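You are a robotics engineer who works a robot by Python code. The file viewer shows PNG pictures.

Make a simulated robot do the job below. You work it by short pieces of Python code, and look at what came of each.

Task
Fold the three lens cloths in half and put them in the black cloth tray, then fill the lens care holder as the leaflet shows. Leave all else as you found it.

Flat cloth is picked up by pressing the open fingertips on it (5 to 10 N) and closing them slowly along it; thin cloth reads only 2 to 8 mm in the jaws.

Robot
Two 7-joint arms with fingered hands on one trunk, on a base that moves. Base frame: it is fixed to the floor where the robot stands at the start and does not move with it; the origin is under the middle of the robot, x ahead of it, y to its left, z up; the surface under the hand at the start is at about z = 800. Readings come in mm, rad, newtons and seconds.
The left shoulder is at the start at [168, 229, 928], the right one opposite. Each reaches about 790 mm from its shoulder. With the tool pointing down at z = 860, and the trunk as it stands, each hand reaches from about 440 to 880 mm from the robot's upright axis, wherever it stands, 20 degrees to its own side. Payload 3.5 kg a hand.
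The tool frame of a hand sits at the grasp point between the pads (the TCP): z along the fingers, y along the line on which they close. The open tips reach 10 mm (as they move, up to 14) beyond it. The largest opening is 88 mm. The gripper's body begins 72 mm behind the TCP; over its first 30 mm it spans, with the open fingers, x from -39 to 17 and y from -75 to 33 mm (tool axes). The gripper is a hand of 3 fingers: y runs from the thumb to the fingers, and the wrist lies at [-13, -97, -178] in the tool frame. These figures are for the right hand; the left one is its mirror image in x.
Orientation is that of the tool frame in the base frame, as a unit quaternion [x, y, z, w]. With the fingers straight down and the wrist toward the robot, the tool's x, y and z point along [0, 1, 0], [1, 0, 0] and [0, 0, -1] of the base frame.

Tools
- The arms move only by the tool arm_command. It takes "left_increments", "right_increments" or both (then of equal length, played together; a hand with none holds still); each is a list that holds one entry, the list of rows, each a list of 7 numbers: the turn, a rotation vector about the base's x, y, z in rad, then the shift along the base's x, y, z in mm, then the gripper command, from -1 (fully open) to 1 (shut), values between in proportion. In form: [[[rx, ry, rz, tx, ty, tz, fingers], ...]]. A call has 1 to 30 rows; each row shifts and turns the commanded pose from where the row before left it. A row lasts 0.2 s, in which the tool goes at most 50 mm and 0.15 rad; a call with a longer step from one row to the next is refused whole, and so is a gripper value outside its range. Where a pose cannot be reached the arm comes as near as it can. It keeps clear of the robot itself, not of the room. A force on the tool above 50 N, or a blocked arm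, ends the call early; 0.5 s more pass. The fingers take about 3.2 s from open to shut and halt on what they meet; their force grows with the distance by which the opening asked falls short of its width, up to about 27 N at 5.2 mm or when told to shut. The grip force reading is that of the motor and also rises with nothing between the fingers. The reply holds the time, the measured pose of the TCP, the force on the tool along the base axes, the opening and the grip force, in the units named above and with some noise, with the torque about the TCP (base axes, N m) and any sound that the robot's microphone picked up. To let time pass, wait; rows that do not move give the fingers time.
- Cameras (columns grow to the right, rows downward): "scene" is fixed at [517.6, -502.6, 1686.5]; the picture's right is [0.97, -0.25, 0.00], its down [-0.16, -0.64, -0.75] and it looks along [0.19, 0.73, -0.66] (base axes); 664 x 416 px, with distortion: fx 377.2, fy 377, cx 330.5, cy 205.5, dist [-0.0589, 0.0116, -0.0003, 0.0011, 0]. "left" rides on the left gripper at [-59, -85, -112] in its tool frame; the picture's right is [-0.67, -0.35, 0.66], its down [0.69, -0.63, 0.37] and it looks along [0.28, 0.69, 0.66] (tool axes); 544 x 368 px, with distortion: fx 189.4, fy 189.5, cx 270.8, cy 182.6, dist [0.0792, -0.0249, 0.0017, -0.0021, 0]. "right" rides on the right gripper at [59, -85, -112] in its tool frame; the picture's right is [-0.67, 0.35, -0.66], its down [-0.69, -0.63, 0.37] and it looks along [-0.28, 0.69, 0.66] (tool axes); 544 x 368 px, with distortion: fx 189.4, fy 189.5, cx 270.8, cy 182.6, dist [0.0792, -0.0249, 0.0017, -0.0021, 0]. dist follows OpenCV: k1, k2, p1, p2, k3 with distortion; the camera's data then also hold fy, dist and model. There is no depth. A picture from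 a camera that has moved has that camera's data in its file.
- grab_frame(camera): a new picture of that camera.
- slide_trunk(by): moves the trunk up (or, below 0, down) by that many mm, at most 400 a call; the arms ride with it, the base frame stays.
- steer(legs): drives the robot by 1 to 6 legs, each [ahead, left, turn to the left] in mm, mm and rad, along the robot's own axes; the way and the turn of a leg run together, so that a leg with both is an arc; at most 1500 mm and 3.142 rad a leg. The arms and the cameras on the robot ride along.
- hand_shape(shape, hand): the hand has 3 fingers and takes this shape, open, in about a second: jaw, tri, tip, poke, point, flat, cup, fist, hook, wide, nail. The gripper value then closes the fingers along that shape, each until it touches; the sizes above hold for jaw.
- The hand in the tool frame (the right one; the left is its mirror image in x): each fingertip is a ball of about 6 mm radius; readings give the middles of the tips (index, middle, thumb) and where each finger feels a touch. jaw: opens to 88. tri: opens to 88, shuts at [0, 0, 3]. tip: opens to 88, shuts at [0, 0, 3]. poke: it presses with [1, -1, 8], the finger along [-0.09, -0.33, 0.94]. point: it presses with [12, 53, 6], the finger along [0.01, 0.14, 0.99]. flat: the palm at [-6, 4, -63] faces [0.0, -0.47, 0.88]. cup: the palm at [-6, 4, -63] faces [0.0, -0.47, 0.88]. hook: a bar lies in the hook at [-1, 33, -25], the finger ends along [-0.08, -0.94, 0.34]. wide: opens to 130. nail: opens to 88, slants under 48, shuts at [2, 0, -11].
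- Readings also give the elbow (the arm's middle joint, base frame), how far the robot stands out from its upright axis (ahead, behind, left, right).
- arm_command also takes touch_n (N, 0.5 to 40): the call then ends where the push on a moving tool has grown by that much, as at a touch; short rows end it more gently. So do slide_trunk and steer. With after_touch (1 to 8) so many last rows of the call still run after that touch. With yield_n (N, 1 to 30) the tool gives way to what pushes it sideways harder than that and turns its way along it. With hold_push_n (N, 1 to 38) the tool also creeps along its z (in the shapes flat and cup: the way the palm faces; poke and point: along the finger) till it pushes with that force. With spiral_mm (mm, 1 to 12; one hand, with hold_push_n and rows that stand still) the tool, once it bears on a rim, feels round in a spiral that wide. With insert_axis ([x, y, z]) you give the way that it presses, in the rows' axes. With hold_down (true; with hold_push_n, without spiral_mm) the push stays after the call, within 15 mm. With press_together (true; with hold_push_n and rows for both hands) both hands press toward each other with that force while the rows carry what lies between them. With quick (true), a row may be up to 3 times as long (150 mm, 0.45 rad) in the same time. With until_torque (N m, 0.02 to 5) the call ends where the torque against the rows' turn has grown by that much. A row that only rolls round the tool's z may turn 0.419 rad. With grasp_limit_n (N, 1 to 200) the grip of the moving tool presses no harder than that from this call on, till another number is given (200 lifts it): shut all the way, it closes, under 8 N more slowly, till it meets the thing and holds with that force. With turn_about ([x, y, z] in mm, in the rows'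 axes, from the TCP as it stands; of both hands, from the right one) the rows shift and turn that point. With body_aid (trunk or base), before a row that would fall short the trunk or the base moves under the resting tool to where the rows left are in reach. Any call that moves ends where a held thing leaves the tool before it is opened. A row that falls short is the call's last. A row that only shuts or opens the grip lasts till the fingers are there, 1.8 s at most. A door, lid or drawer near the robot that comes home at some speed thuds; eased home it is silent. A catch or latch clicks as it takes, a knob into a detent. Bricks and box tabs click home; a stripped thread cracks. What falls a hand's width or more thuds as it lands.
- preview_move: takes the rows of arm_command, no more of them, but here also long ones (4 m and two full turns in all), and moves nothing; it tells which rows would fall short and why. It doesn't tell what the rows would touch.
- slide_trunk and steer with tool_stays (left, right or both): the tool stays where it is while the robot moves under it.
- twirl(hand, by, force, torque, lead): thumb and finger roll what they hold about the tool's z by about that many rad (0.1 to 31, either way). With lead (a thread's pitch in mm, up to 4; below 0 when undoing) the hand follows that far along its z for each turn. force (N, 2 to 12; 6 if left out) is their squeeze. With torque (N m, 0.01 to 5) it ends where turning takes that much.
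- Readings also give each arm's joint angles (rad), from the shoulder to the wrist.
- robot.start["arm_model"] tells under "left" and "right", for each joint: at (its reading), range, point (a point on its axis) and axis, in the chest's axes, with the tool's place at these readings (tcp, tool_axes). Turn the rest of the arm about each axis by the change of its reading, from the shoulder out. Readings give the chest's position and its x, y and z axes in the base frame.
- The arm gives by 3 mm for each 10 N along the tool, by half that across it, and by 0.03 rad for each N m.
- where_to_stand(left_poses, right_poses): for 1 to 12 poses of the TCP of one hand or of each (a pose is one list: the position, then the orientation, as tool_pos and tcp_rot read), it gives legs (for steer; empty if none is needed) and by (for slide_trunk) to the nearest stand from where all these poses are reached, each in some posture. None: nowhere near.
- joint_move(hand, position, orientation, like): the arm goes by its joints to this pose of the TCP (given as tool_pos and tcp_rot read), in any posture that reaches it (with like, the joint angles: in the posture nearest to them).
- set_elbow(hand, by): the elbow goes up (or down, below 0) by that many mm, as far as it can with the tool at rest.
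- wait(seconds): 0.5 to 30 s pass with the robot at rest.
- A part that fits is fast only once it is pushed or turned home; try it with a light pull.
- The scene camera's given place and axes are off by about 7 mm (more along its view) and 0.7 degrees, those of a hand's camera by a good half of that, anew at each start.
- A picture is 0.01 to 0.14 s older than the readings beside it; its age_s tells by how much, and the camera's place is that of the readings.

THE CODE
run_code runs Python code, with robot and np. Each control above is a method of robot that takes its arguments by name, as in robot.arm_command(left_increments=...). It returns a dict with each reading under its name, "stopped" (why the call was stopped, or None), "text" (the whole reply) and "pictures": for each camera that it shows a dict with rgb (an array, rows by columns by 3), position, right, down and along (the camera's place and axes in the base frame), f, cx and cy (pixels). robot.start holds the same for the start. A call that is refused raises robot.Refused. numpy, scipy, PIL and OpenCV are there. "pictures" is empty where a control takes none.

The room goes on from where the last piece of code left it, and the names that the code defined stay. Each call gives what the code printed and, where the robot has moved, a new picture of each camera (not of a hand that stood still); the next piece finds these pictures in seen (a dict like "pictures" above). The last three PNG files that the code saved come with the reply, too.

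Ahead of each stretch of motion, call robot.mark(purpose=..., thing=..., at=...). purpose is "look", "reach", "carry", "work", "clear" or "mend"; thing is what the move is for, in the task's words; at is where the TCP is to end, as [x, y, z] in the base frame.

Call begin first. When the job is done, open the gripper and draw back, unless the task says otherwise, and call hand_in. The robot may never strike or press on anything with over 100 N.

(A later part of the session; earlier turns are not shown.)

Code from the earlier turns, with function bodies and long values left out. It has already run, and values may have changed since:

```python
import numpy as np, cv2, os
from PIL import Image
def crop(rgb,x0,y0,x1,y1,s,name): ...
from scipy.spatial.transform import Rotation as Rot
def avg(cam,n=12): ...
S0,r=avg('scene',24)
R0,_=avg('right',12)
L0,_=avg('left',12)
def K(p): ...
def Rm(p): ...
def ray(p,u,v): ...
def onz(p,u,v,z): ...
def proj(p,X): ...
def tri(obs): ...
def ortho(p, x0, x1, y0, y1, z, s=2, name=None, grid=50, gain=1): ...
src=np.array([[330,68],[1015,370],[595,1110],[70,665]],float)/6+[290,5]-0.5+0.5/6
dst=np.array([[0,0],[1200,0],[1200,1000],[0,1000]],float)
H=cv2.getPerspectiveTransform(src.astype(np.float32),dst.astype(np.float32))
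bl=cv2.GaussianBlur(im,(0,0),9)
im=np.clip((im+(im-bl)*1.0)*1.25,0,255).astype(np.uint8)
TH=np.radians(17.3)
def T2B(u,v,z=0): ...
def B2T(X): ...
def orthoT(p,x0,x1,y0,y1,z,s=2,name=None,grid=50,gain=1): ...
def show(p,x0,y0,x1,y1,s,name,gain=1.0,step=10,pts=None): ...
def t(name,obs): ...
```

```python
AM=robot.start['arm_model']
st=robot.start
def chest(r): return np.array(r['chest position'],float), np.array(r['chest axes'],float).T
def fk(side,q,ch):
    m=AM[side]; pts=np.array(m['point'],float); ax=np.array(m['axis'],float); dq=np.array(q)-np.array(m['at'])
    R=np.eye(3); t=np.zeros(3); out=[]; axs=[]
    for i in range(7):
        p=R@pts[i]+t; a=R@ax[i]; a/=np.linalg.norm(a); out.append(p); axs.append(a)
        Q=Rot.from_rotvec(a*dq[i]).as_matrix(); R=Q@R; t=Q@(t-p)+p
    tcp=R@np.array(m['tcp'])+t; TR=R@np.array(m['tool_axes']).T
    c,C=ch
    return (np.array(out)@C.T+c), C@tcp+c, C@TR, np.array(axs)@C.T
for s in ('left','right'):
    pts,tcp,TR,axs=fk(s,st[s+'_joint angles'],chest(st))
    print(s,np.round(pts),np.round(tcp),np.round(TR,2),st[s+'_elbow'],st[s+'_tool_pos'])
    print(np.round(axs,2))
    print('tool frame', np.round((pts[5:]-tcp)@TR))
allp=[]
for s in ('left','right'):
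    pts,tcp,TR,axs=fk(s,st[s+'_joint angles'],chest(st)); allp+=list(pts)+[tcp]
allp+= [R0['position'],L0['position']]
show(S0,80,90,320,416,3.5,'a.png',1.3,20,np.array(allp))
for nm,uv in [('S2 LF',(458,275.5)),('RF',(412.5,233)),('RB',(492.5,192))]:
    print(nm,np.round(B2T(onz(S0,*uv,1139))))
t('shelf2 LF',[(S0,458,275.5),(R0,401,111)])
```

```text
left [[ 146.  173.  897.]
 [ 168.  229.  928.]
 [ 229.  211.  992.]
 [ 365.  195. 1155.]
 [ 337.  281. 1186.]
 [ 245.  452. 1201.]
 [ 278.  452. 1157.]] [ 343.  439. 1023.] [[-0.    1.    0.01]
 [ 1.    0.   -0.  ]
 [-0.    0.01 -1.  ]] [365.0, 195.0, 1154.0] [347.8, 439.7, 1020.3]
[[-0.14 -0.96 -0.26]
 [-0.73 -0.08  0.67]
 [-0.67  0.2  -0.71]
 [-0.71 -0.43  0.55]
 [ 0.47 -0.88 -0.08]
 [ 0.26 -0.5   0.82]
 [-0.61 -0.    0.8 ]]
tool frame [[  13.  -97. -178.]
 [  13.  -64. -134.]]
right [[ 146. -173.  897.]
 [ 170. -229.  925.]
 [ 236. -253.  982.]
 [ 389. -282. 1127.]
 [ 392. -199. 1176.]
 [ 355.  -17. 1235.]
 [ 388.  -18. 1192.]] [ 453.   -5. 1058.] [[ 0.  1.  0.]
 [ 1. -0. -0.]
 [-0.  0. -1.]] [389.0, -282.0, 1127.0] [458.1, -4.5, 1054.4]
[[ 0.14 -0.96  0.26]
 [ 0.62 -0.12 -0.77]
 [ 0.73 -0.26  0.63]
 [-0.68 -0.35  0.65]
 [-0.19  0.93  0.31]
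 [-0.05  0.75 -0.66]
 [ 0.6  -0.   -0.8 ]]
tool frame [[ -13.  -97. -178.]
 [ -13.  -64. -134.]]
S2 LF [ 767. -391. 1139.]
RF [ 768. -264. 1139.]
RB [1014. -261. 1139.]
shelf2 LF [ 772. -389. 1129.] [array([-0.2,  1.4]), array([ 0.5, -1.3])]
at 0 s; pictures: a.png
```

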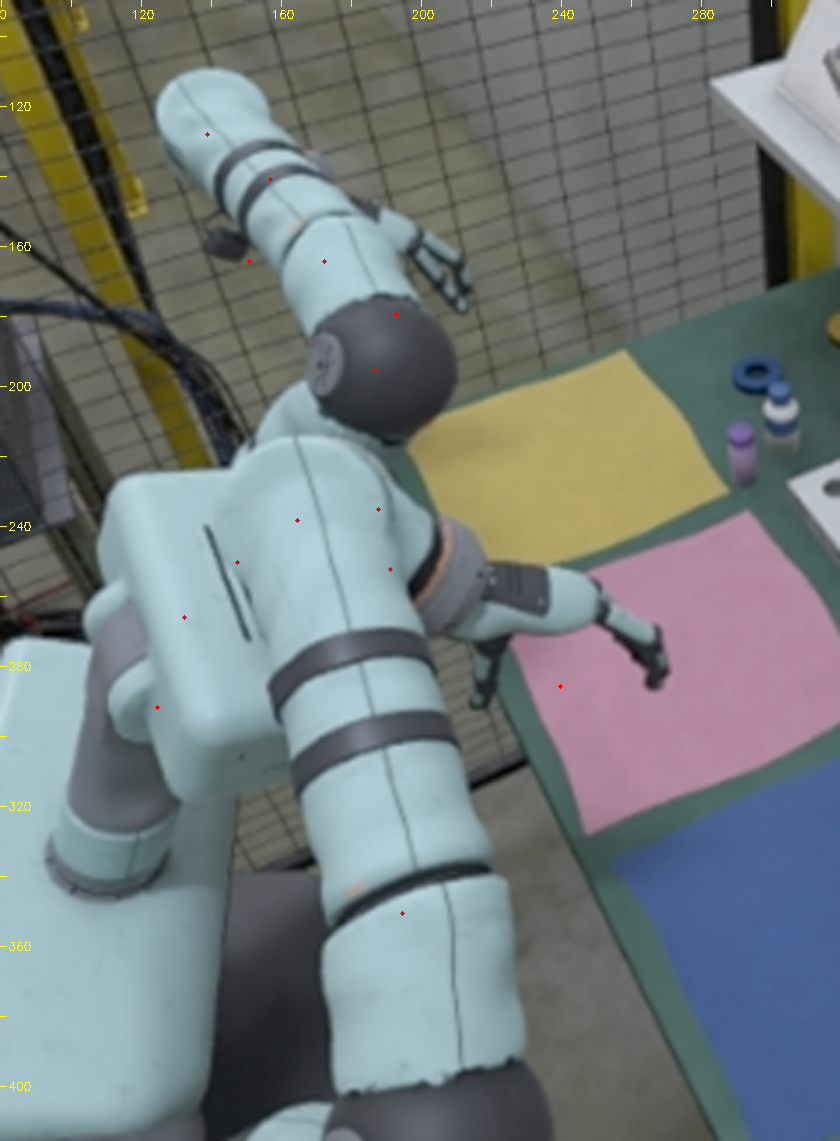

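```python
U=T2B(1,0); V=T2B(0,1); Z=np.array([0,0,1.])
def ori(yaw,tilt=0,lean=0):
    # yaw: direction of tool y (deg, from bench-depth axis u, to the left); tilt: about tool y, fingers toward +u side; lean: about tool x, wrist goes lower
    a=np.radians(yaw); y=np.cos(a)*U+np.sin(a)*V; z=-Z; x=np.cross(y,z)
    R=np.stack([x,y,z],1)
    if lean: R=Rot.from_rotvec(-x*np.radians(lean)).as_matrix()@R
    if tilt:
        s=1 if np.cross(y,z)@U>=0 else -1
        R=Rot.from_rotvec(y*s*np.radians(tilt)).as_matrix()@R
    return R
def quat(R): return Rot.from_matrix(R).as_quat()
def pose(uvz,R): return [float(a) for a in list(T2B(*uvz))+list(quat(R))]
WR={'left':np.array([13,-97,-178.]),'right':np.array([-13,-97,-178.])}
print(np.round(B2T(ori(-90,0,25)@WR['left'])),np.round(B2T(ori(-90,25,0)@WR['left'])),np.round(B2T(ori(90,25,0)@WR['right'])))
def wts(l,r):
    kw={}
    if l: kw['left_poses']=l
    if r: kw['right_poses']=r
    try:
        o=robot.where_to_stand(**kw); print(o['text'] if 'text' in o else o); return o
    except robot.Refused as e: print('refused',e)
o=wts([pose((950,-270,815),ori(-90))],[pose((765,-270,815),ori(90))])
print(o)
o=wts([pose((765,-270,815),ori(-90))],[pose((950,-270,815),ori(90))])
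o=wts([pose((950,-270,815),ori(-90,25))],[pose((765,-270,815),ori(90,25))])
o=wts([pose((655,35,810),ori(-90))],[pose((465,35,810),ori(90))])
o=wts([pose((465,35,810),ori(-90))],[pose((655,35,810),ori(90))])
o=wts([pose((985,80,815),ori(0))],None)
```

```text
[ 13. 163. 120.] [-63.  97. 167.] [-63. -97. 167.]
legs: [[375.0, -75.0, 0.0]]
by: 100.0
{'stopped': None, 'text': 'legs: [[375.0, -75.0, 0.0]]\nby: 100.0', 'legs': [[375.0, -75.0, 0.0]], 'by': 100.0, 'pictures': {}}
legs: [[375.0, -150.0, 0.0], [0.0, 0.0, 0.524]]
by: 100.0
legs: [[375.0, -75.0, 0.0]]
by: 100.0
legs: []
by: 0.0
legs: [[75.0, 75.0, 0.0], [0.0, 0.0, 0.262]]
by: 0.0
legs: [[150.0, 75.0, 0.0], [0.0, 0.0, -0.262]]
by: 0.0
at 0 s; pictures: scene
```

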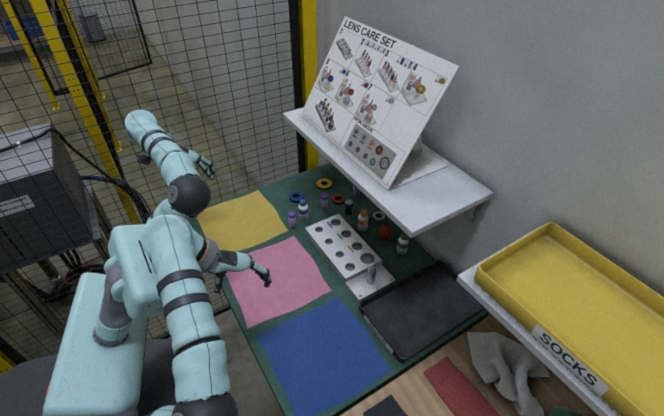

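```python
im=show(S0,0,190,300,416,4.5,None,1.5,10)
x0,y0,s=0,190,4.5
def line3(im,p,A,B,x0,y0,s,col,n=20):
    P=proj(p,np.linspace(A,B,n))
    for a,b in zip(P[:-1],P[1:]):
        if a[0]>-1e3 and b[0]>-1e3: cv2.line(im,(int((a[0]-x0+.5)*s),int((a[1]-y0+.5)*s)),(int((b[0]-x0+.5)*s),int((b[1]-y0+.5)*s)),col,1)
line3(im,S0,[0,0,0],[0,0,1000],x0,y0,s,(255,0,0))
for z in range(0,1001,100):
    line3(im,S0,[-100,0,z],[100,0,z],x0,y0,s,(255,128,0))
    u,v=proj(S0,[100,0,z])[0]; cv2.putText(im,str(z),(int((u-x0)*s),int((v-y0)*s)),0,0.5,(255,0,0),1)
for z,col in ((0,(0,255,0)),(300,(0,0,255))):
  a=np.linspace(0,2*np.pi,60)
  for i in range(59): line3(im,S0,[250*np.cos(a[i]),250*np.sin(a[i]),z],[250*np.cos(a[i+1]),250*np.sin(a[i+1]),z],x0,y0,s,col,2)
Image.fromarray(im).save('a.png')
for d in (0,100,200,300):
    o=wts([pose((1000+d,-270,915),ori(0))],None)
```

```text
legs: [[375.0, -75.0, 0.0]]
by: 100.0
legs: [[375.0, -225.0, 0.0], [0.0, 0.0, -0.524]]
by: 100.0
legs: None
by: None
legs: None
by: None
at 0 s; pictures: scene, a.png
```

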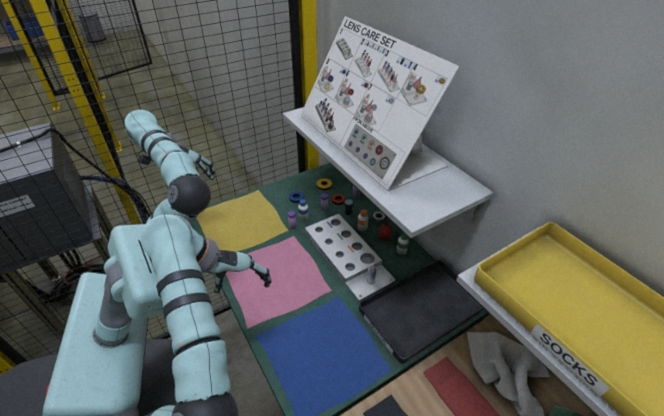

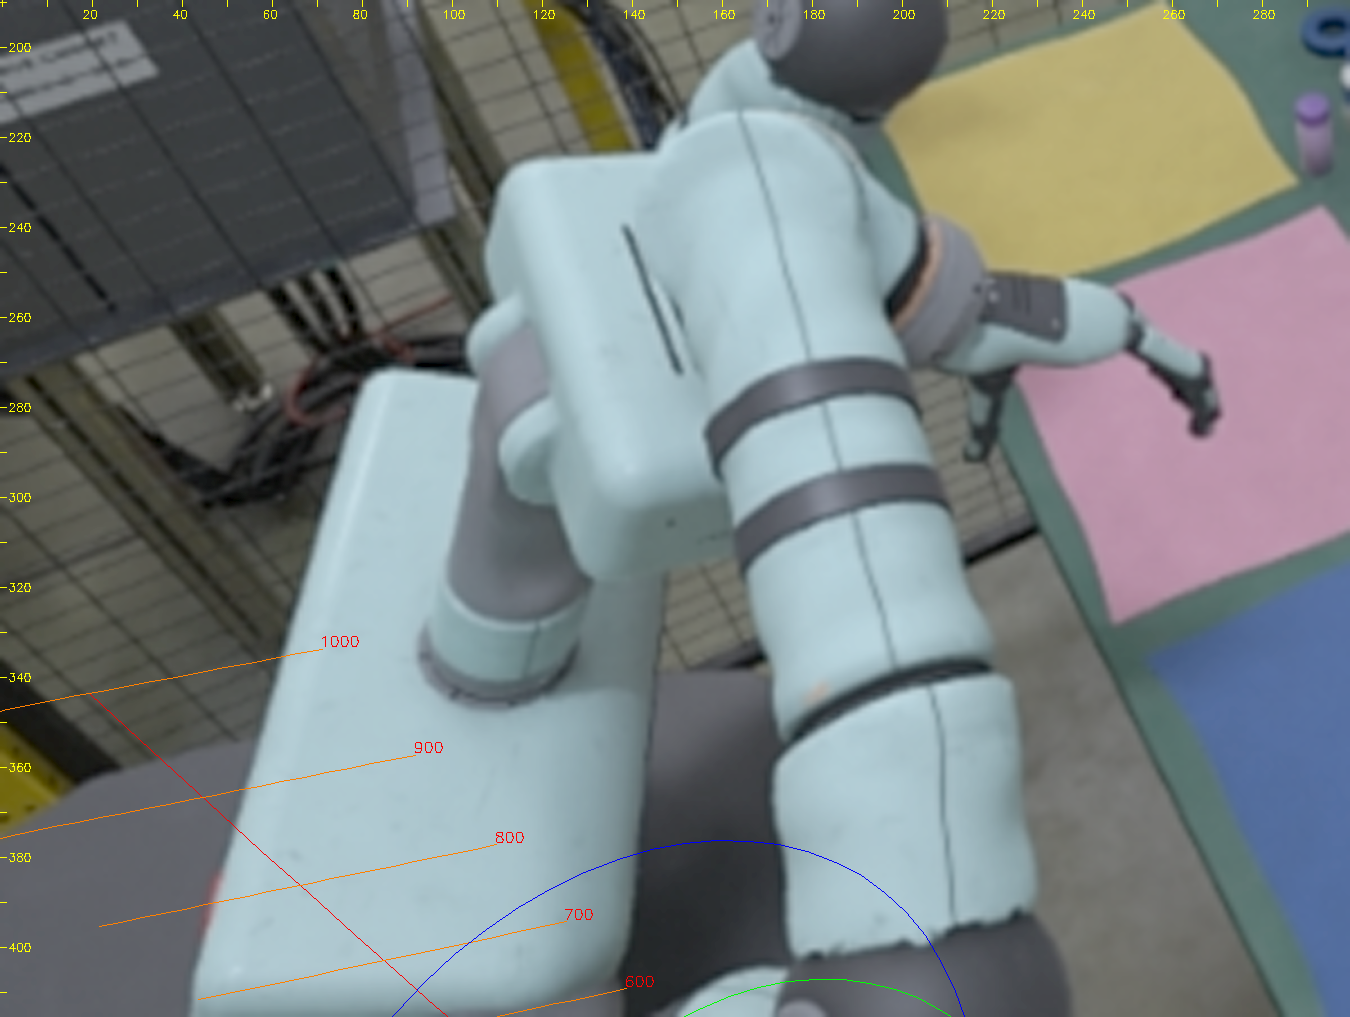

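```python
c,C=chest(st)
def onplane(p,u,v,P0,n):
    d=ray(p,u,v); o=np.array(p['position']); return o+d*((P0-o)@n)/(d@n)
N=onplane(S0,111,337,np.zeros(3),np.array([0,1.,0])); print('neck',N,C.T@(N-c))
for uv in [(83,273),(45,412),(147,320),(138,410),(143,360)]:
    X=onplane(S0,*uv,N,C[:,2]); print(uv,np.round(X),np.round(C.T@(X-c)))
for uv in [(125,262),(150,255)]:
    X=onplane(S0,*uv,np.zeros(3),np.array([0,1.,0])); print('head',np.round(X))
from scipy.optimize import least_squares
def chest_at(u,v,hd,base=None):
    # chest pose for the robot standing at bench (u,v), heading hd deg from the bench normal
    c0,C0=base if base else (np.array([116.7,2.6,914.]),C)
    Rz=Rot.from_rotvec(Z*(TH+np.radians(hd))).as_matrix()
    return T2B(u,v,0)+Rz@c0, Rz@C0
def ik(side,ch,P,R,q0,elb=None,wq=0.5):
    rg=np.array(AM[side]['range']); q0=np.clip(q0,rg[:,0]+0.031,rg[:,1]-0.031)
    def f(q):
        pts,tcp,TR,_=fk(side,q,ch)
        e=[tcp-P,200*Rot.from_matrix(TR@R.T).as_rotvec(),wq*(q-q0)]
        if elb is not None: e.append([0.03*(pts[3][2]-elb)])
        return np.concatenate(e)
    s=least_squares(f,q0,bounds=(rg[:,0]+0.03,rg[:,1]-0.03),max_nfev=60)
    pts,tcp,TR,_=fk(side,s.x,ch)
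    return s.x,np.linalg.norm(tcp-P)+200*np.linalg.norm(Rot.from_matrix(TR@R.T).as_rotvec()),pts
def reach(side,ch,P,R):
    pts,_,_,_=fk(side,AM[side]['at'],ch)
    return np.linalg.norm(P+R@WR[side]-pts[1])
for (u,v,hd) in [(130,-150,-20),(180,-200,-20),(200,-200,-25),(200,-150,-35),(230,-250,-17),(230,-200,-25)]:
    ch=chest_at(u,v,hd)
    print((u,v,hd),[round(reach(s,ch,T2B(*p),R)) for s,p,R in [('left',(945,-300,815),ori(-90)),('left',(945,-230,925),ori(-90,0,22)),('left',(945,-300,815),ori(-75,15)),('right',(765,-300,815),ori(90)),('right',(765,-230,925),ori(90,0,22))]])
for s in ('left','right'):
    print(s,max(np.linalg.norm((lambda p:p[5]-p[1])(fk(s,[2.0,0.5,0,e,0,0,0],(c,C))[0])) for e in np.linspace(0.03,1,20)))
```

```text
neck [1.64416654e+02 5.68434189e-14 9.61994166e+02] [21.0968829  -0.6287965  65.57486819]
(83, 273) [  90.  162. 1002.] [-63. 162.  66.]
(45, 412) [  91. -154. 1001.] [ -62. -155.   66.]
(147, 320) [224.  49. 930.] [89. 48. 66.]
(138, 410) [ 225. -154.  930.] [  90. -154.   66.]
(143, 360) [225. -50. 930.] [ 90. -51.  66.]
head [ 270.    0. 1178.]
head [ 315.    0. 1184.]
(130, -150, -20) [630, 609, 569, 569, 580]
(180, -200, -20) [567, 555, 504, 524, 537]
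(200, -200, -25) [530, 522, 466, 529, 542]
(200, -150, -35) [512, 503, 449, 573, 584]
(230, -250, -17) [518, 514, 453, 471, 486]
(230, -200, -25) [501, 493, 438, 500, 513]
left 589.8754722532361
right 589.8561632145215
at 0 s; pictures: none, as the robot has not moved
```

```python
for z in (0,100,150,200):
    print(z,[np.round(B2T(onz(S0,*uv,z))) for uv in [(214,315),(230,307),(150,337)]],[np.round(B2T(onz(L0,*uv,z))) for uv in [(394,307),(460,367)]])
# black fence post at the wall (u~1000)
for uv in [(300,160),(292,20),(312,160)]:
    print(np.round(B2T(onplane(S0,*uv,T2B(980,0,0),U))))
for uv in [(10,140),(100,165)]:
    print('L',np.round(B2T(onplane(L0,*uv,T2B(980,0,0),U))))
orthoT(S0,400,1040,-420,480,806,1.5,'a.png',gain=1.3)
orthoT(R0,400,1040,-420,480,806,1.5,'b.png',gain=1.3)
orthoT(L0,400,1040,-420,480,806,1.5,'c.png',gain=1.3)
```

```text
0 [array([393., 586.,   0.]), array([481., 589.,   0.]), array([ 78., 628.,   0.])] [array([506., 512.,   0.]), array([278., 517.,   0.])]
100 [array([390., 514., 100.]), array([473., 516., 100.]), array([ 94., 553., 100.])] [array([493., 492., 100.]), array([285., 496., 100.])]
150 [array([389., 477., 150.]), array([469., 480., 150.]), array([102., 516., 150.])] [array([487., 482., 150.]), array([289., 486., 150.])]
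200 [array([387., 441., 200.]), array([465., 444., 200.]), array([109., 479., 200.])] [array([481., 472., 200.]), array([293., 476., 200.])]
[980. 666. 697.]
[ 980.  662. 1306.]
[980. 550. 765.]
L [ 980.  520. 1237.]
L [ 980.  510. 1098.]
at 0 s; pictures: a.png, b.png, c.png
```

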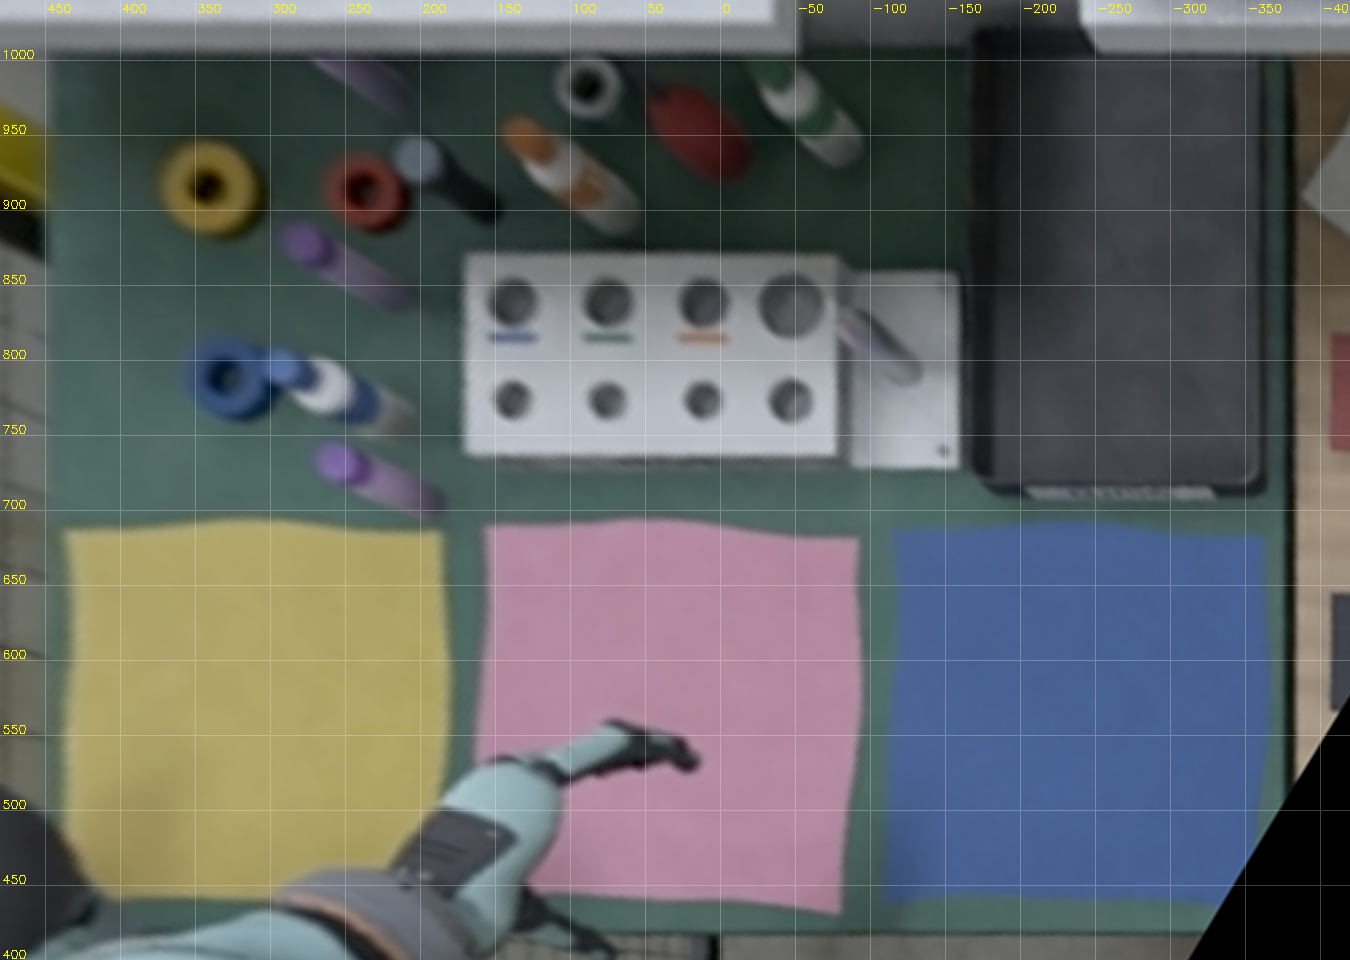

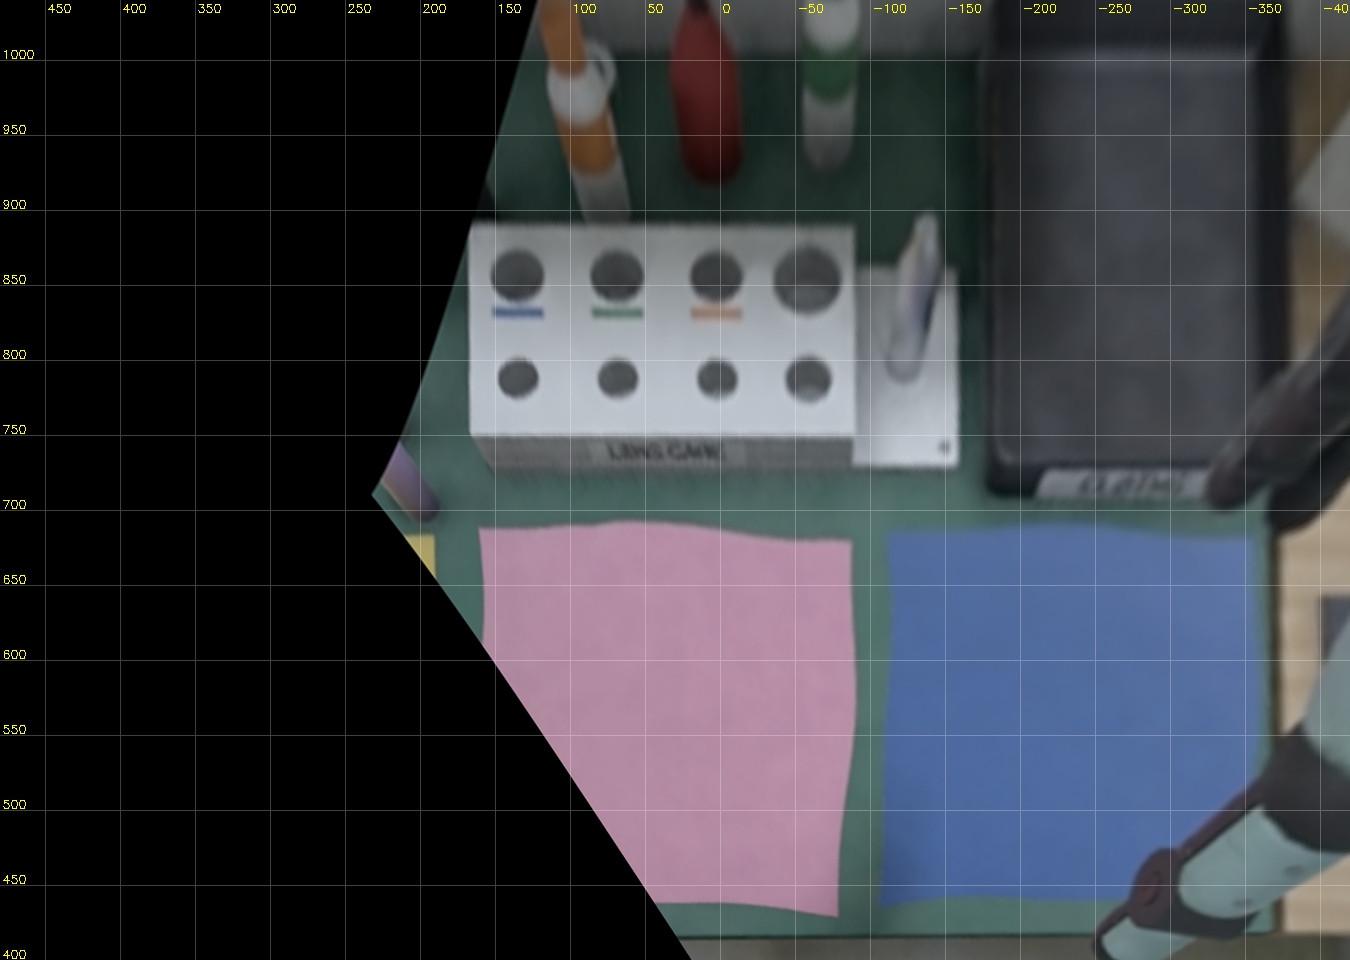

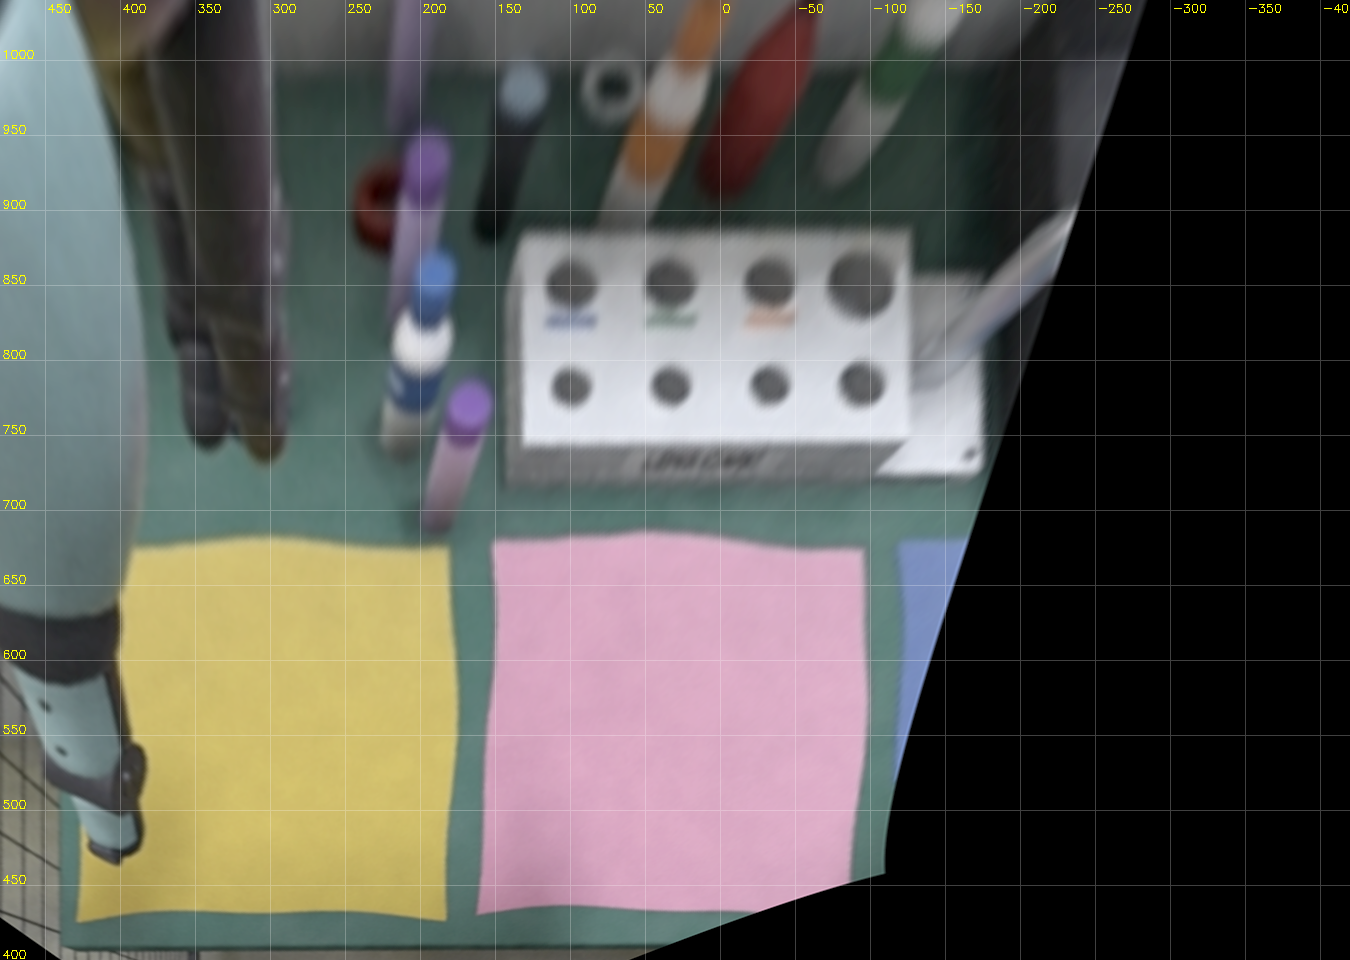

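```python
from scipy.interpolate import CubicSpline, PchipInterpolator
from scipy.spatial.transform import Slerp
last=dict(st)
GR={'left':-1.0,'right':-1.0}
def g_of(w): return float(np.clip(1-2*w/88.,-1,1))
def upd(r):
    global last
    for k,v in r.items():
        if k not in('pictures',): last[k]=v
    return r
def cur(s): return np.array(last[s+'_tool_pos'],float), Rot.from_quat(last[s+'_tcp_rot']).as_matrix()
def curT(s): return B2T(cur(s)[0])
def dense(s,wps,start=None,rnd=40):
    # wps: list of (bench uvz, R or None, grip or None); corners rounded by up to rnd mm
    P0,R0_=start if start else cur(s)
    Ps=[P0];Rs=[R0_];Gs=[GR[s]]
    for w in wps:
        Ps.append(T2B(*w[0]) if w[0] is not None else Ps[-1]); Rs.append(w[1] if len(w)>1 and w[1] is not None else Rs[-1]); Gs.append(w[2] if len(w)>2 and w[2] is not None else Gs[-1])
    Ps=np.array(Ps); RR=Rot.from_matrix(np.array(Rs))
    L=[max(np.linalg.norm(Ps[i+1]-Ps[i]),333*(RR[i+1]*RR[i].inv()).magnitude(),1e-3) for i in range(len(wps))]
    S=np.concatenate([[0],np.cumsum(L)]); sl=Slerp(S,RR)
    def lin(x): return np.array([np.interp(x,S,Ps[:,k]) for k in range(3)])
    def at(x):
        x=float(np.clip(x,0,S[-1])); p=lin(x)
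        for i in range(1,len(S)-1):
            r=min(rnd,L[i-1]/2,L[i]/2)
            if abs(x-S[i])<r:
                tt=(x-S[i]+r)/(2*r); p=(1-tt)**2*lin(S[i]-r)+2*tt*(1-tt)*Ps[i]+tt*tt*lin(S[i]+r)
        return p,sl(x).as_matrix(),float(np.interp(x,S,Gs))
    return at,S[-1]
def law(n,ramp=2.5):
    tt=(np.arange(n)+0.5); v=np.minimum(1,np.minimum((tt+0.3)/ramp,(n-tt+0.3)/ramp)); return np.cumsum(v)/v.sum()
def plan(left=None,right=None,step=40,rnd=40,n=None,ramp=2.5,starts={}):
    D={s:dense(s,w,starts.get(s),rnd) for s,w in (('left',left),('right',right)) if w}
    Lm=max(d[1] for d in D.values())
    if n is None:
        n=1
        while np.diff(np.r_[0,law(n,ramp)]).max()*Lm>step: n+=1
    fr=law(n,ramp); rows={}; poses={}
    for s,(at,L) in D.items():
        p0,r0,_=at(0); rr=[]; pp=[]
        for f in fr:
            p,r,g=at(f*L); rr.append([float(a) for a in list(Rot.from_matrix(r@r0.T).as_rotvec())+list(p-p0)+[g]]); pp.append((p,r)); p0,r0=p,r
        rows[s]=rr; poses[s]=pp
    return rows,poses
def kwrows(rows,a=0,b=None): return {s+'_increments':[r[a:b]] for s,r in rows.items()}
def prev(rows):
    n=len(next(iter(rows.values())))
    if n>30:
        k=int(np.ceil(n/30)); r2={}
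        for s,rr in rows.items():
            r2[s]=[]
            for i in range(0,n,k):
                Q=Rot.identity()
                for x in rr[i:i+k]: Q=Rot.from_rotvec(x[:3])*Q
                r2[s].append([float(a) for a in list(Q.as_rotvec())+list(np.sum([x[3:6] for x in rr[i:i+k]],0))+[rr[i][6]]])
        rows=r2
    o=robot.preview_move(**kwrows(rows)); print('preview:',n,'rows',o['text']); return o
LOG=[]
def status(sides=('left','right')):
    print('t',last['t'],'stopped',last.get('stopped'),'base',np.round(B2T(list(last['robot x, y, heading'][:2])+[0])[:2]),round(np.degrees(last['robot x, y, heading'][2]-TH),1),'chest',last['chest position'])
    for s in sides:
        print(' ',s,np.round(curT(s),1),'F',np.round(B2T(last[s+'_ft_force']),1),'w',last[s+'_grip_width'],'gf',last[s+'_finger_force'],'elbow',np.round(B2T(last[s+'_elbow'])),'q',np.round(last[s+'_joint angles'],2))
def run(rows,quiet=False,**kw):
    n=len(next(iter(rows.values()))); k=int(np.ceil(n/30)); m=int(np.ceil(n/k))
    for a in range(0,n,m):
        r=upd(robot.arm_command(**kwrows(rows,a,a+m),**kw)); LOG.append(r)
        for s in rows: GR[s]=rows[s][min(a+m,n)-1][6]
        extra=[l for l in r['text'].split('\n') if not any(l.startswith(x) for x in ('t:','left_','right_','trunk travel','robot x','stands out','chest '))]
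        if extra: print('   >>',' | '.join(extra))
        if r['stopped']: print('STOPPED',r['stopped']); break
    if not quiet: status(list(rows))
    return r
def mark(purpose,thing,uvz): robot.mark(purpose=purpose,thing=thing,at=[float(round(a,1)) for a in T2B(*uvz)])
def simulate(poses,ch=None,q0=None,every=2):
    ch=ch or chest(last); out={}
    for s,pp in poses.items():
        q=np.array(last[s+'_joint angles']) if q0 is None else q0[s]
        for i,(p,r) in enumerate(pp):
            if i%every and i!=len(pp)-1: continue
            q,e,pts=ik(s,ch,p,r,q)
            print(s,i,'tcp',np.round(B2T(p)),'err',round(e,1),'elb',np.round(B2T(pts[3])),'wr',np.round(B2T(pts[5])),np.round(q,2))
        out[s]=q
    return out
g0=g_of(58)
rows,poses=plan(left=[((620,110,930),ori(-75),g0),((656,34,860),ori(-90),g0)],right=[((455,-20,930),ori(65),g0),((466,34,860),ori(90),g0)],rnd=80)
prev(rows); qq=simulate(poses,every=3)
```

```text
preview: 18 rows left hand would fall short: row 7, 8, 9, 10, 11, 12, 13, 14, 15, 16, 17, 18 (row 7: the arm would meet the robot's body; short by 6.0 mm and 0.017 rad; another posture of the arm reaches the last pose; with body_aid the robot looks for a place from which the rows are in reach)
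right hand would fall short: row 4, 5, 6, 7, 8, 9, 10, 11, 12, 13, 14, 15, 16, 17, 18 (row 4: the arm would meet the robot's body; short by 13.0 mm and 0.105 rad; another posture of the arm reaches the last pose; with body_aid the robot looks for a place from which the rows are in reach)
left fingertips at the last pose, as now bent (base frame): [[625.0, 179.0, 860.0], [638.0, 182.0, 859.0], [600.0, 275.0, 861.0]]
right fingertips at the last pose, as now bent (base frame): [[415.0, 216.0, 859.0], [428.0, 221.0, 858.0], [449.0, 123.0, 860.0]]
left 0 tcp [ 467.  311. 1018.] err 0.0 elb [ 410.   72. 1150.] wr [ 379.  354. 1196.] [ 2.86  0.37  1.23  2.03 -0.95 -2.49 -0.95]
left 3 tcp [502. 265. 998.] err 0.0 elb [ 406.   42. 1138.] wr [ 427.  326. 1175.] [ 2.84  0.27  1.39  2.05 -0.88 -2.51 -1.  ]
left 6 tcp [541. 214. 975.] err 0.0 elb [ 402.   18. 1124.] wr [ 483.  292. 1153.] [ 2.83  0.18  1.58  2.02 -0.79 -2.52 -1.05]
left 9 tcp [580. 162. 953.] err 0.0 elb [ 404.    3. 1110.] wr [ 543.  253. 1131.] [ 2.8   0.13  1.76  1.92 -0.7  -2.52 -1.09]
left 12 tcp [617. 110. 926.] err 0.0 elb [ 412.   -7. 1092.] wr [ 604.  207. 1104.] [ 2.75  0.1   1.92  1.77 -0.62 -2.52 -1.13]
left 15 tcp [647.  54. 878.] err 0.0 elb [ 424.  -23. 1057.] wr [ 653.  152. 1056.] [ 2.65  0.04  2.03  1.65 -0.54 -2.48 -1.2 ]
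left 17 tcp [656.  34. 860.] err 0.0 elb [ 429.  -28. 1043.] wr [ 669.  131. 1038.] [ 2.61  0.02  2.06  1.59 -0.51 -2.46 -1.22]
right 0 tcp [ 437. -137. 1051.] err 0.0 elb [ 294. -386. 1120.] wr [ 340. -124. 1229.] [ 2.68  0.83 -1.05  1.77 -2.43  2.49 -2.61]
right 3 tcp [ 441. -111. 1024.] err 0.0 elb [ 323. -389. 1083.] wr [ 345. -128. 1202.] [ 2.51  0.78 -0.91  1.85 -2.39  2.31 -2.68]
right 6 tcp [445. -82. 994.] err 0.0 elb [ 350. -386. 1040.] wr [ 361. -131. 1171.] [ 2.35  0.71 -0.81  1.89 -2.32  2.12 -2.82]
right 9 tcp [450. -52. 963.] err 0.0 elb [ 358. -386. 1019.] wr [ 388. -127. 1141.] [ 2.29  0.69 -0.86  1.88 -2.11  1.8  -2.97]
right 12 tcp [455. -21. 930.] err 29.5 elb [ 319. -388. 1089.] wr [ 399. -112. 1098.] [ 2.58  0.81 -1.37  1.92 -1.57  1.06 -2.97]
right 15 tcp [463.  19. 879.] err 75.1 elb [ 332. -356. 1091.] wr [ 400.  -83. 1032.] [ 2.61  0.69 -1.56  1.96 -1.57  0.69 -2.97]
right 17 tcp [466.  34. 860.] err 89.9 elb [ 335. -338. 1095.] wr [ 401.  -72. 1008.] [ 2.65  0.64 -1.66  1.96 -1.57  0.54 -2.97]
at 0 s; pictures: scene
```

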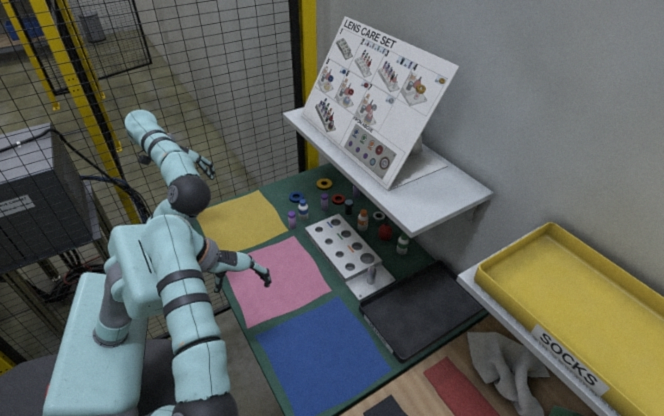

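```python
MM={s:(np.array(AM[s]['point'],float),np.array(AM[s]['axis'],float)/np.linalg.norm(AM[s]['axis'],axis=1)[:,None],np.array(AM[s]['at']),np.array(AM[s]['tcp']),np.array(AM[s]['tool_axes']).T,np.array(AM[s]['range'])) for s in ('left','right')}
def rod(a,t):
    Kx=np.array([[0,-a[2],a[1]],[a[2],0,-a[0]],[-a[1],a[0],0]]); return np.eye(3)+np.sin(t)*Kx+(1-np.cos(t))*(Kx@Kx)
def fk(side,q,ch):
    pts,ax,at,tcp0,TR0,_=MM[side]; R=np.eye(3); t=np.zeros(3); out=np.zeros((7,3)); axs=np.zeros((7,3))
    for i in range(7):
        p=R@pts[i]+t; a=R@ax[i]; out[i]=p; axs[i]=a; Q=rod(a,q[i]-at[i]); R=Q@R; t=Q@(t-p)+p
    c,C=ch
    return out@C.T+c, C@(R@tcp0+t)+c, C@R@TR0, axs@C.T
def rv(R): return cv2.Rodrigues(R)[0].ravel()
def swivel(side,pts):
    a=pts[5]-pts[1]; a/=np.linalg.norm(a); d=-Z-a*(-Z@a); d/=np.linalg.norm(d); o=np.cross(a,d)*(1 if side=='left' else -1)*-1
    o=o if True else o
    e=pts[3]-pts[1]; return np.degrees(np.arctan2(e@o,e@d))   # 0 = elbow down, 90 = out, 180 = up
def ikf(side,ch,P,R,q0,sw=None,it=40,lim=True):
    q=np.array(q0,float); rg=MM[side][5]
    for _ in range(it):
        pts,tcp,TR,axs=fk(side,q,ch)
        e=np.r_[P-tcp,200*rv(R@TR.T)]
        J=np.vstack([np.cross(axs,tcp-pts).T,200*axs.T])
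        if sw is not None:
            s0=swivel(side,pts); js=np.zeros(7)
            for i in range(4):
                dq=q.copy(); dq[i]+=1e-4; js[i]=((swivel(side,fk(side,dq,ch)[0])-s0+180)%360-180)/1e-4
            e=np.r_[e,2*((sw-s0+180)%360-180)]; J=np.vstack([J,2*js])
        if np.linalg.norm(e)<0.05: break
        dq=np.linalg.solve(J.T@J+25*np.eye(7),J.T@e); m=np.abs(dq).max()
        if m>0.4: dq*=0.4/m
        q=q+dq
        if lim: q=np.clip(q,rg[:,0],rg[:,1])
    return q,np.linalg.norm(e),pts
def margin(side,q): rg=MM[side][5]; return np.minimum(q-rg[:,0],rg[:,1]-q).min()
rng=np.random.default_rng(0)
def allsol(side,ch,P,R,sw,n=14):
    rg=MM[side][5]; sols=[]
    for i in range(n):
        q0=rng.uniform(rg[:,0],rg[:,1]); q0[:4]=[rng.uniform(0.5,2.5),rng.uniform(0,1.5),rng.uniform(-1.5,1.5),1.3]
        q,e,pts=ikf(side,ch,P,R,q0,sw,it=50)
        if e<0.5 and not any(np.abs(q-x[0]).max()<0.1 for x in sols): sols.append((q,pts))
    return sols
ch0=chest(st)
for s in ('left','right'): print(s,'start swivel',swivel(s,fk(s,st[s+'_joint angles'],ch0)[0]))
chT=chest_at(190,-220,-17.3)
for nm,s,ch,p,R in [('L pick','left',ch0,(656,34,812),ori(-90)),('L tray','left',chT,(950,-290,815),ori(-90)),('R pick','right',ch0,(466,34,812),ori(90)),('R tray','right',chT,(765,-290,815),ori(90))]:
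    for sw in (60,90,120,150,180):
        for q,pts in allsol(s,ch,T2B(*p),R,sw):
            print(nm,sw,np.round(q,2),'m',round(margin(s,q),2),'elb',np.round(B2T(pts[3])))
```

```text
left start swivel 122.0794139643183
right start swivel -106.26924993963375
L pick 120 [ 2.65  0.08  2.28  1.63 -0.82 -2.11 -1.54] m 0.29 elb [ 431.  -18. 1055.]
L pick 120 [2.65 0.08 2.28 1.64 0.88 2.11 0.16] m 0.29 elb [ 431.  -18. 1055.]
L tray 60 [ 2.05  0.12  1.29  0.84  0.52 -2.48 -0.49] m 0.38 elb [ 688. -203.  908.]
L tray 60 [2.05 0.12 1.29 0.84 1.72 2.48 0.71] m 0.38 elb [ 688. -203.  908.]
L tray 90 [2.26 0.11 1.81 0.84 1.38 2.22 0.72] m 0.52 elb [ 678. -214.  956.]
L tray 90 [ 2.26  0.11  1.81  0.84 -0.19 -2.22 -0.85] m 0.52 elb [ 678. -213.  956.]
L tray 120 [2.43 0.22 2.32 0.83 1.07 1.9  0.82] m 0.24 elb [ 676. -199. 1004.]
L tray 120 [ 2.43  0.22  2.32  0.83 -0.85 -1.9  -1.1 ] m 0.25 elb [ 676. -199. 1003.]
at 0 s; pictures: none, as the robot has not moved
```

```python
def swivel(side,pts):
    a=pts[5]-pts[1]; a/=np.linalg.norm(a); d=-Z-a*(-Z@a); d/=np.linalg.norm(d); o=np.cross(a,d)*(1 if side=='left' else -1)
    e=pts[3]-pts[1]; return np.degrees(np.arctan2(e@o,e@d))   # 0 = elbow down, 90 = out, 180 = up
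for s in ('left','right'): print(s,'start swivel',swivel(s,fk(s,st[s+'_joint angles'],ch0)[0]))
for nm,s,ch,p,R in [('L pick','left',ch0,(656,34,812),ori(-90)),('L tray','left',chT,(950,-290,815),ori(-90)),('R pick','right',ch0,(466,34,812),ori(90)),('R tray','right',chT,(765,-290,815),ori(90))]:
    for sw in (45,70,90,110,130,150,180):
        for q,pts in allsol(s,ch,T2B(*p),R,sw,10):
            print(nm,sw,np.round(q,2),'m',round(margin(s,q),2),'elb',np.round(B2T(pts[3])))
```

```text
left start swivel -122.0794139643183
right start swivel 106.26924993963375
L pick 45 [ 1.33  0.97 -0.12  1.62  2.31 -2.16  0.22] m 0.56 elb [501. 284. 814.]
L pick 45 [ 1.33  0.97 -0.12  1.62 -2.35  2.16  1.85] m 0.52 elb [500. 284. 814.]
L pick 70 [ 1.47  1.26 -0.53  1.62 -1.82  1.7   2.05] m 0.89 elb [491. 331. 884.]
L pick 70 [ 1.47  1.26 -0.53  1.63  2.36 -1.7  -0.05] m 0.5 elb [491. 331. 884.]
L pick 90 [ 1.8   1.44 -1.08  1.64 -1.43  1.39  2.07] m 0.87 elb [480. 344. 951.]
L pick 90 [ 1.8   1.44 -1.08  1.64  2.49 -1.39 -0.29] m 0.37 elb [480. 344. 951.]
L pick 110 [ 2.37  1.47 -1.87  1.65 -1.03  1.12  1.95] m 0.59 elb [ 466.  333. 1022.]
L pick 110 [ 2.37  1.47 -1.87  1.65  2.72 -1.12 -0.58] m 0.15 elb [ 466.  332. 1022.]
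L pick 110 [-0.82  2.39  1.33  1.45 -1.02  1.2   1.89] m 0.17 elb [ 453.  320. 1009.]
L pick 130 [ 2.78  1.32 -2.49  1.63 -0.57  0.96  1.7 ] m 0.07 elb [ 454.  298. 1083.]
L tray 45 [ 1.8   0.7  -0.43  0.83 -2.38  1.96  1.65] m 0.49 elb [729. -63. 888.]
L tray 45 [ 1.8   0.7  -0.43  0.83  2.05 -1.96 -0.21] m 0.79 elb [729. -63. 888.]
L tray 70 [ 1.91  0.84 -0.88  0.83 -1.86  1.71  1.76] m 0.8 elb [730. -40. 922.]
L tray 70 [ 1.91  0.84 -0.88  0.83  2.32 -1.71 -0.33] m 0.54 elb [730. -40. 922.]
L tray 90 [ 2.05  0.91 -1.28  0.84  2.58 -1.53 -0.47] m 0.28 elb [727. -33. 954.]
L tray 90 [ 2.05  0.91 -1.28  0.84 -1.46  1.53  1.78] m 0.8 elb [727. -33. 954.]
L tray 110 [ 2.21  0.92 -1.7   0.84 -1.05  1.39  1.73] m 0.76 elb [721. -38. 987.]
L tray 130 [ 2.36  0.87 -2.11  0.84 -0.65  1.3   1.61] m 0.46 elb [ 713.  -53. 1016.]
L tray 150 [ 2.47  0.78 -2.48  0.83 -0.25  1.29  1.45] m 0.08 elb [ 704.  -77. 1037.]
R pick 45 [ 1.73  0.12 -0.63  1.63  1.99 -2.01  0.43] m 0.52 elb [ 384. -272.  816.]
R pick 45 [ 1.73  0.12 -0.63  1.63 -2.49  2.01  2.23] m 0.37 elb [ 384. -271.  816.]
R pick 70 [ 1.94  0.34 -0.93  1.64  2.06 -1.57  0.26] m 0.75 elb [ 395. -318.  887.]
R pick 70 [ 1.94  0.34 -0.93  1.64 -2.    1.57  2.48] m 0.52 elb [ 395. -318.  887.]
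R pick 90 [ 2.15  0.47 -1.2   1.65  2.19 -1.24  0.1 ] m 0.68 elb [ 391. -334.  954.]
R pick 90 [ 2.15  0.47 -1.2   1.65 -1.64  1.24  2.56] m 0.45 elb [ 391. -334.  954.]
R pick 110 [ 2.39  0.53 -1.5   1.65 -1.24  0.94  2.51] m 0.49 elb [ 375. -329. 1023.]
R pick 110 [ 2.39  0.53 -1.5   1.65  2.4  -0.94 -0.13] m 0.46 elb [ 375. -329. 1023.]
R pick 130 [ 2.64  0.5  -1.81  1.65 -0.72  0.72  2.28] m 0.33 elb [ 350. -303. 1083.]
R pick 130 [ 2.64  0.5  -1.81  1.65  2.79 -0.72 -0.49] m 0.07 elb [ 350. -303. 1083.]
R pick 150 [ 2.87  0.41 -2.09  1.64 -0.08  0.65  1.82] m 0.1 elb [ 319. -258. 1128.]
R tray 45 [ 1.8   0.29 -0.54  1.27  2.14 -2.06  0.04] m 0.69 elb [ 581. -538.  847.]
R tray 45 [ 1.8   0.29 -0.54  1.27 -2.38  2.06  1.79] m 0.48 elb [ 581. -538.  847.]
R tray 70 [ 1.95  0.48 -0.91  1.28  2.31 -1.68 -0.16] m 0.56 elb [ 580. -575.  902.]
R tray 70 [ 1.95  0.48 -0.91  1.28 -1.86  1.68  1.96] m 0.88 elb [ 580. -575.  903.]
R tray 90 [ 2.13  0.58 -1.24  1.28  2.5  -1.42 -0.34] m 0.36 elb [ 574. -586.  955.]
R tray 90 [ 2.13  0.58 -1.24  1.28 -1.46  1.42  1.98] m 0.84 elb [ 574. -586.  955.]
R tray 110 [ 2.33  0.61 -1.59  1.29  2.77 -1.21 -0.57] m 0.1 elb [ 564. -579. 1009.]
R tray 110 [ 2.33  0.61 -1.59  1.29 -1.04  1.21  1.9 ] m 0.63 elb [ 564. -579. 1009.]
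R tray 130 [ 2.53  0.57 -1.94  1.28 -0.6   1.08  1.71] m 0.43 elb [ 552. -553. 1056.]
R tray 150 [ 2.71  0.47 -2.26  1.28 -0.15  1.06  1.44] m 0.26 elb [ 539. -513. 1090.]
at 0 s; pictures: none, as the robot has not moved
```

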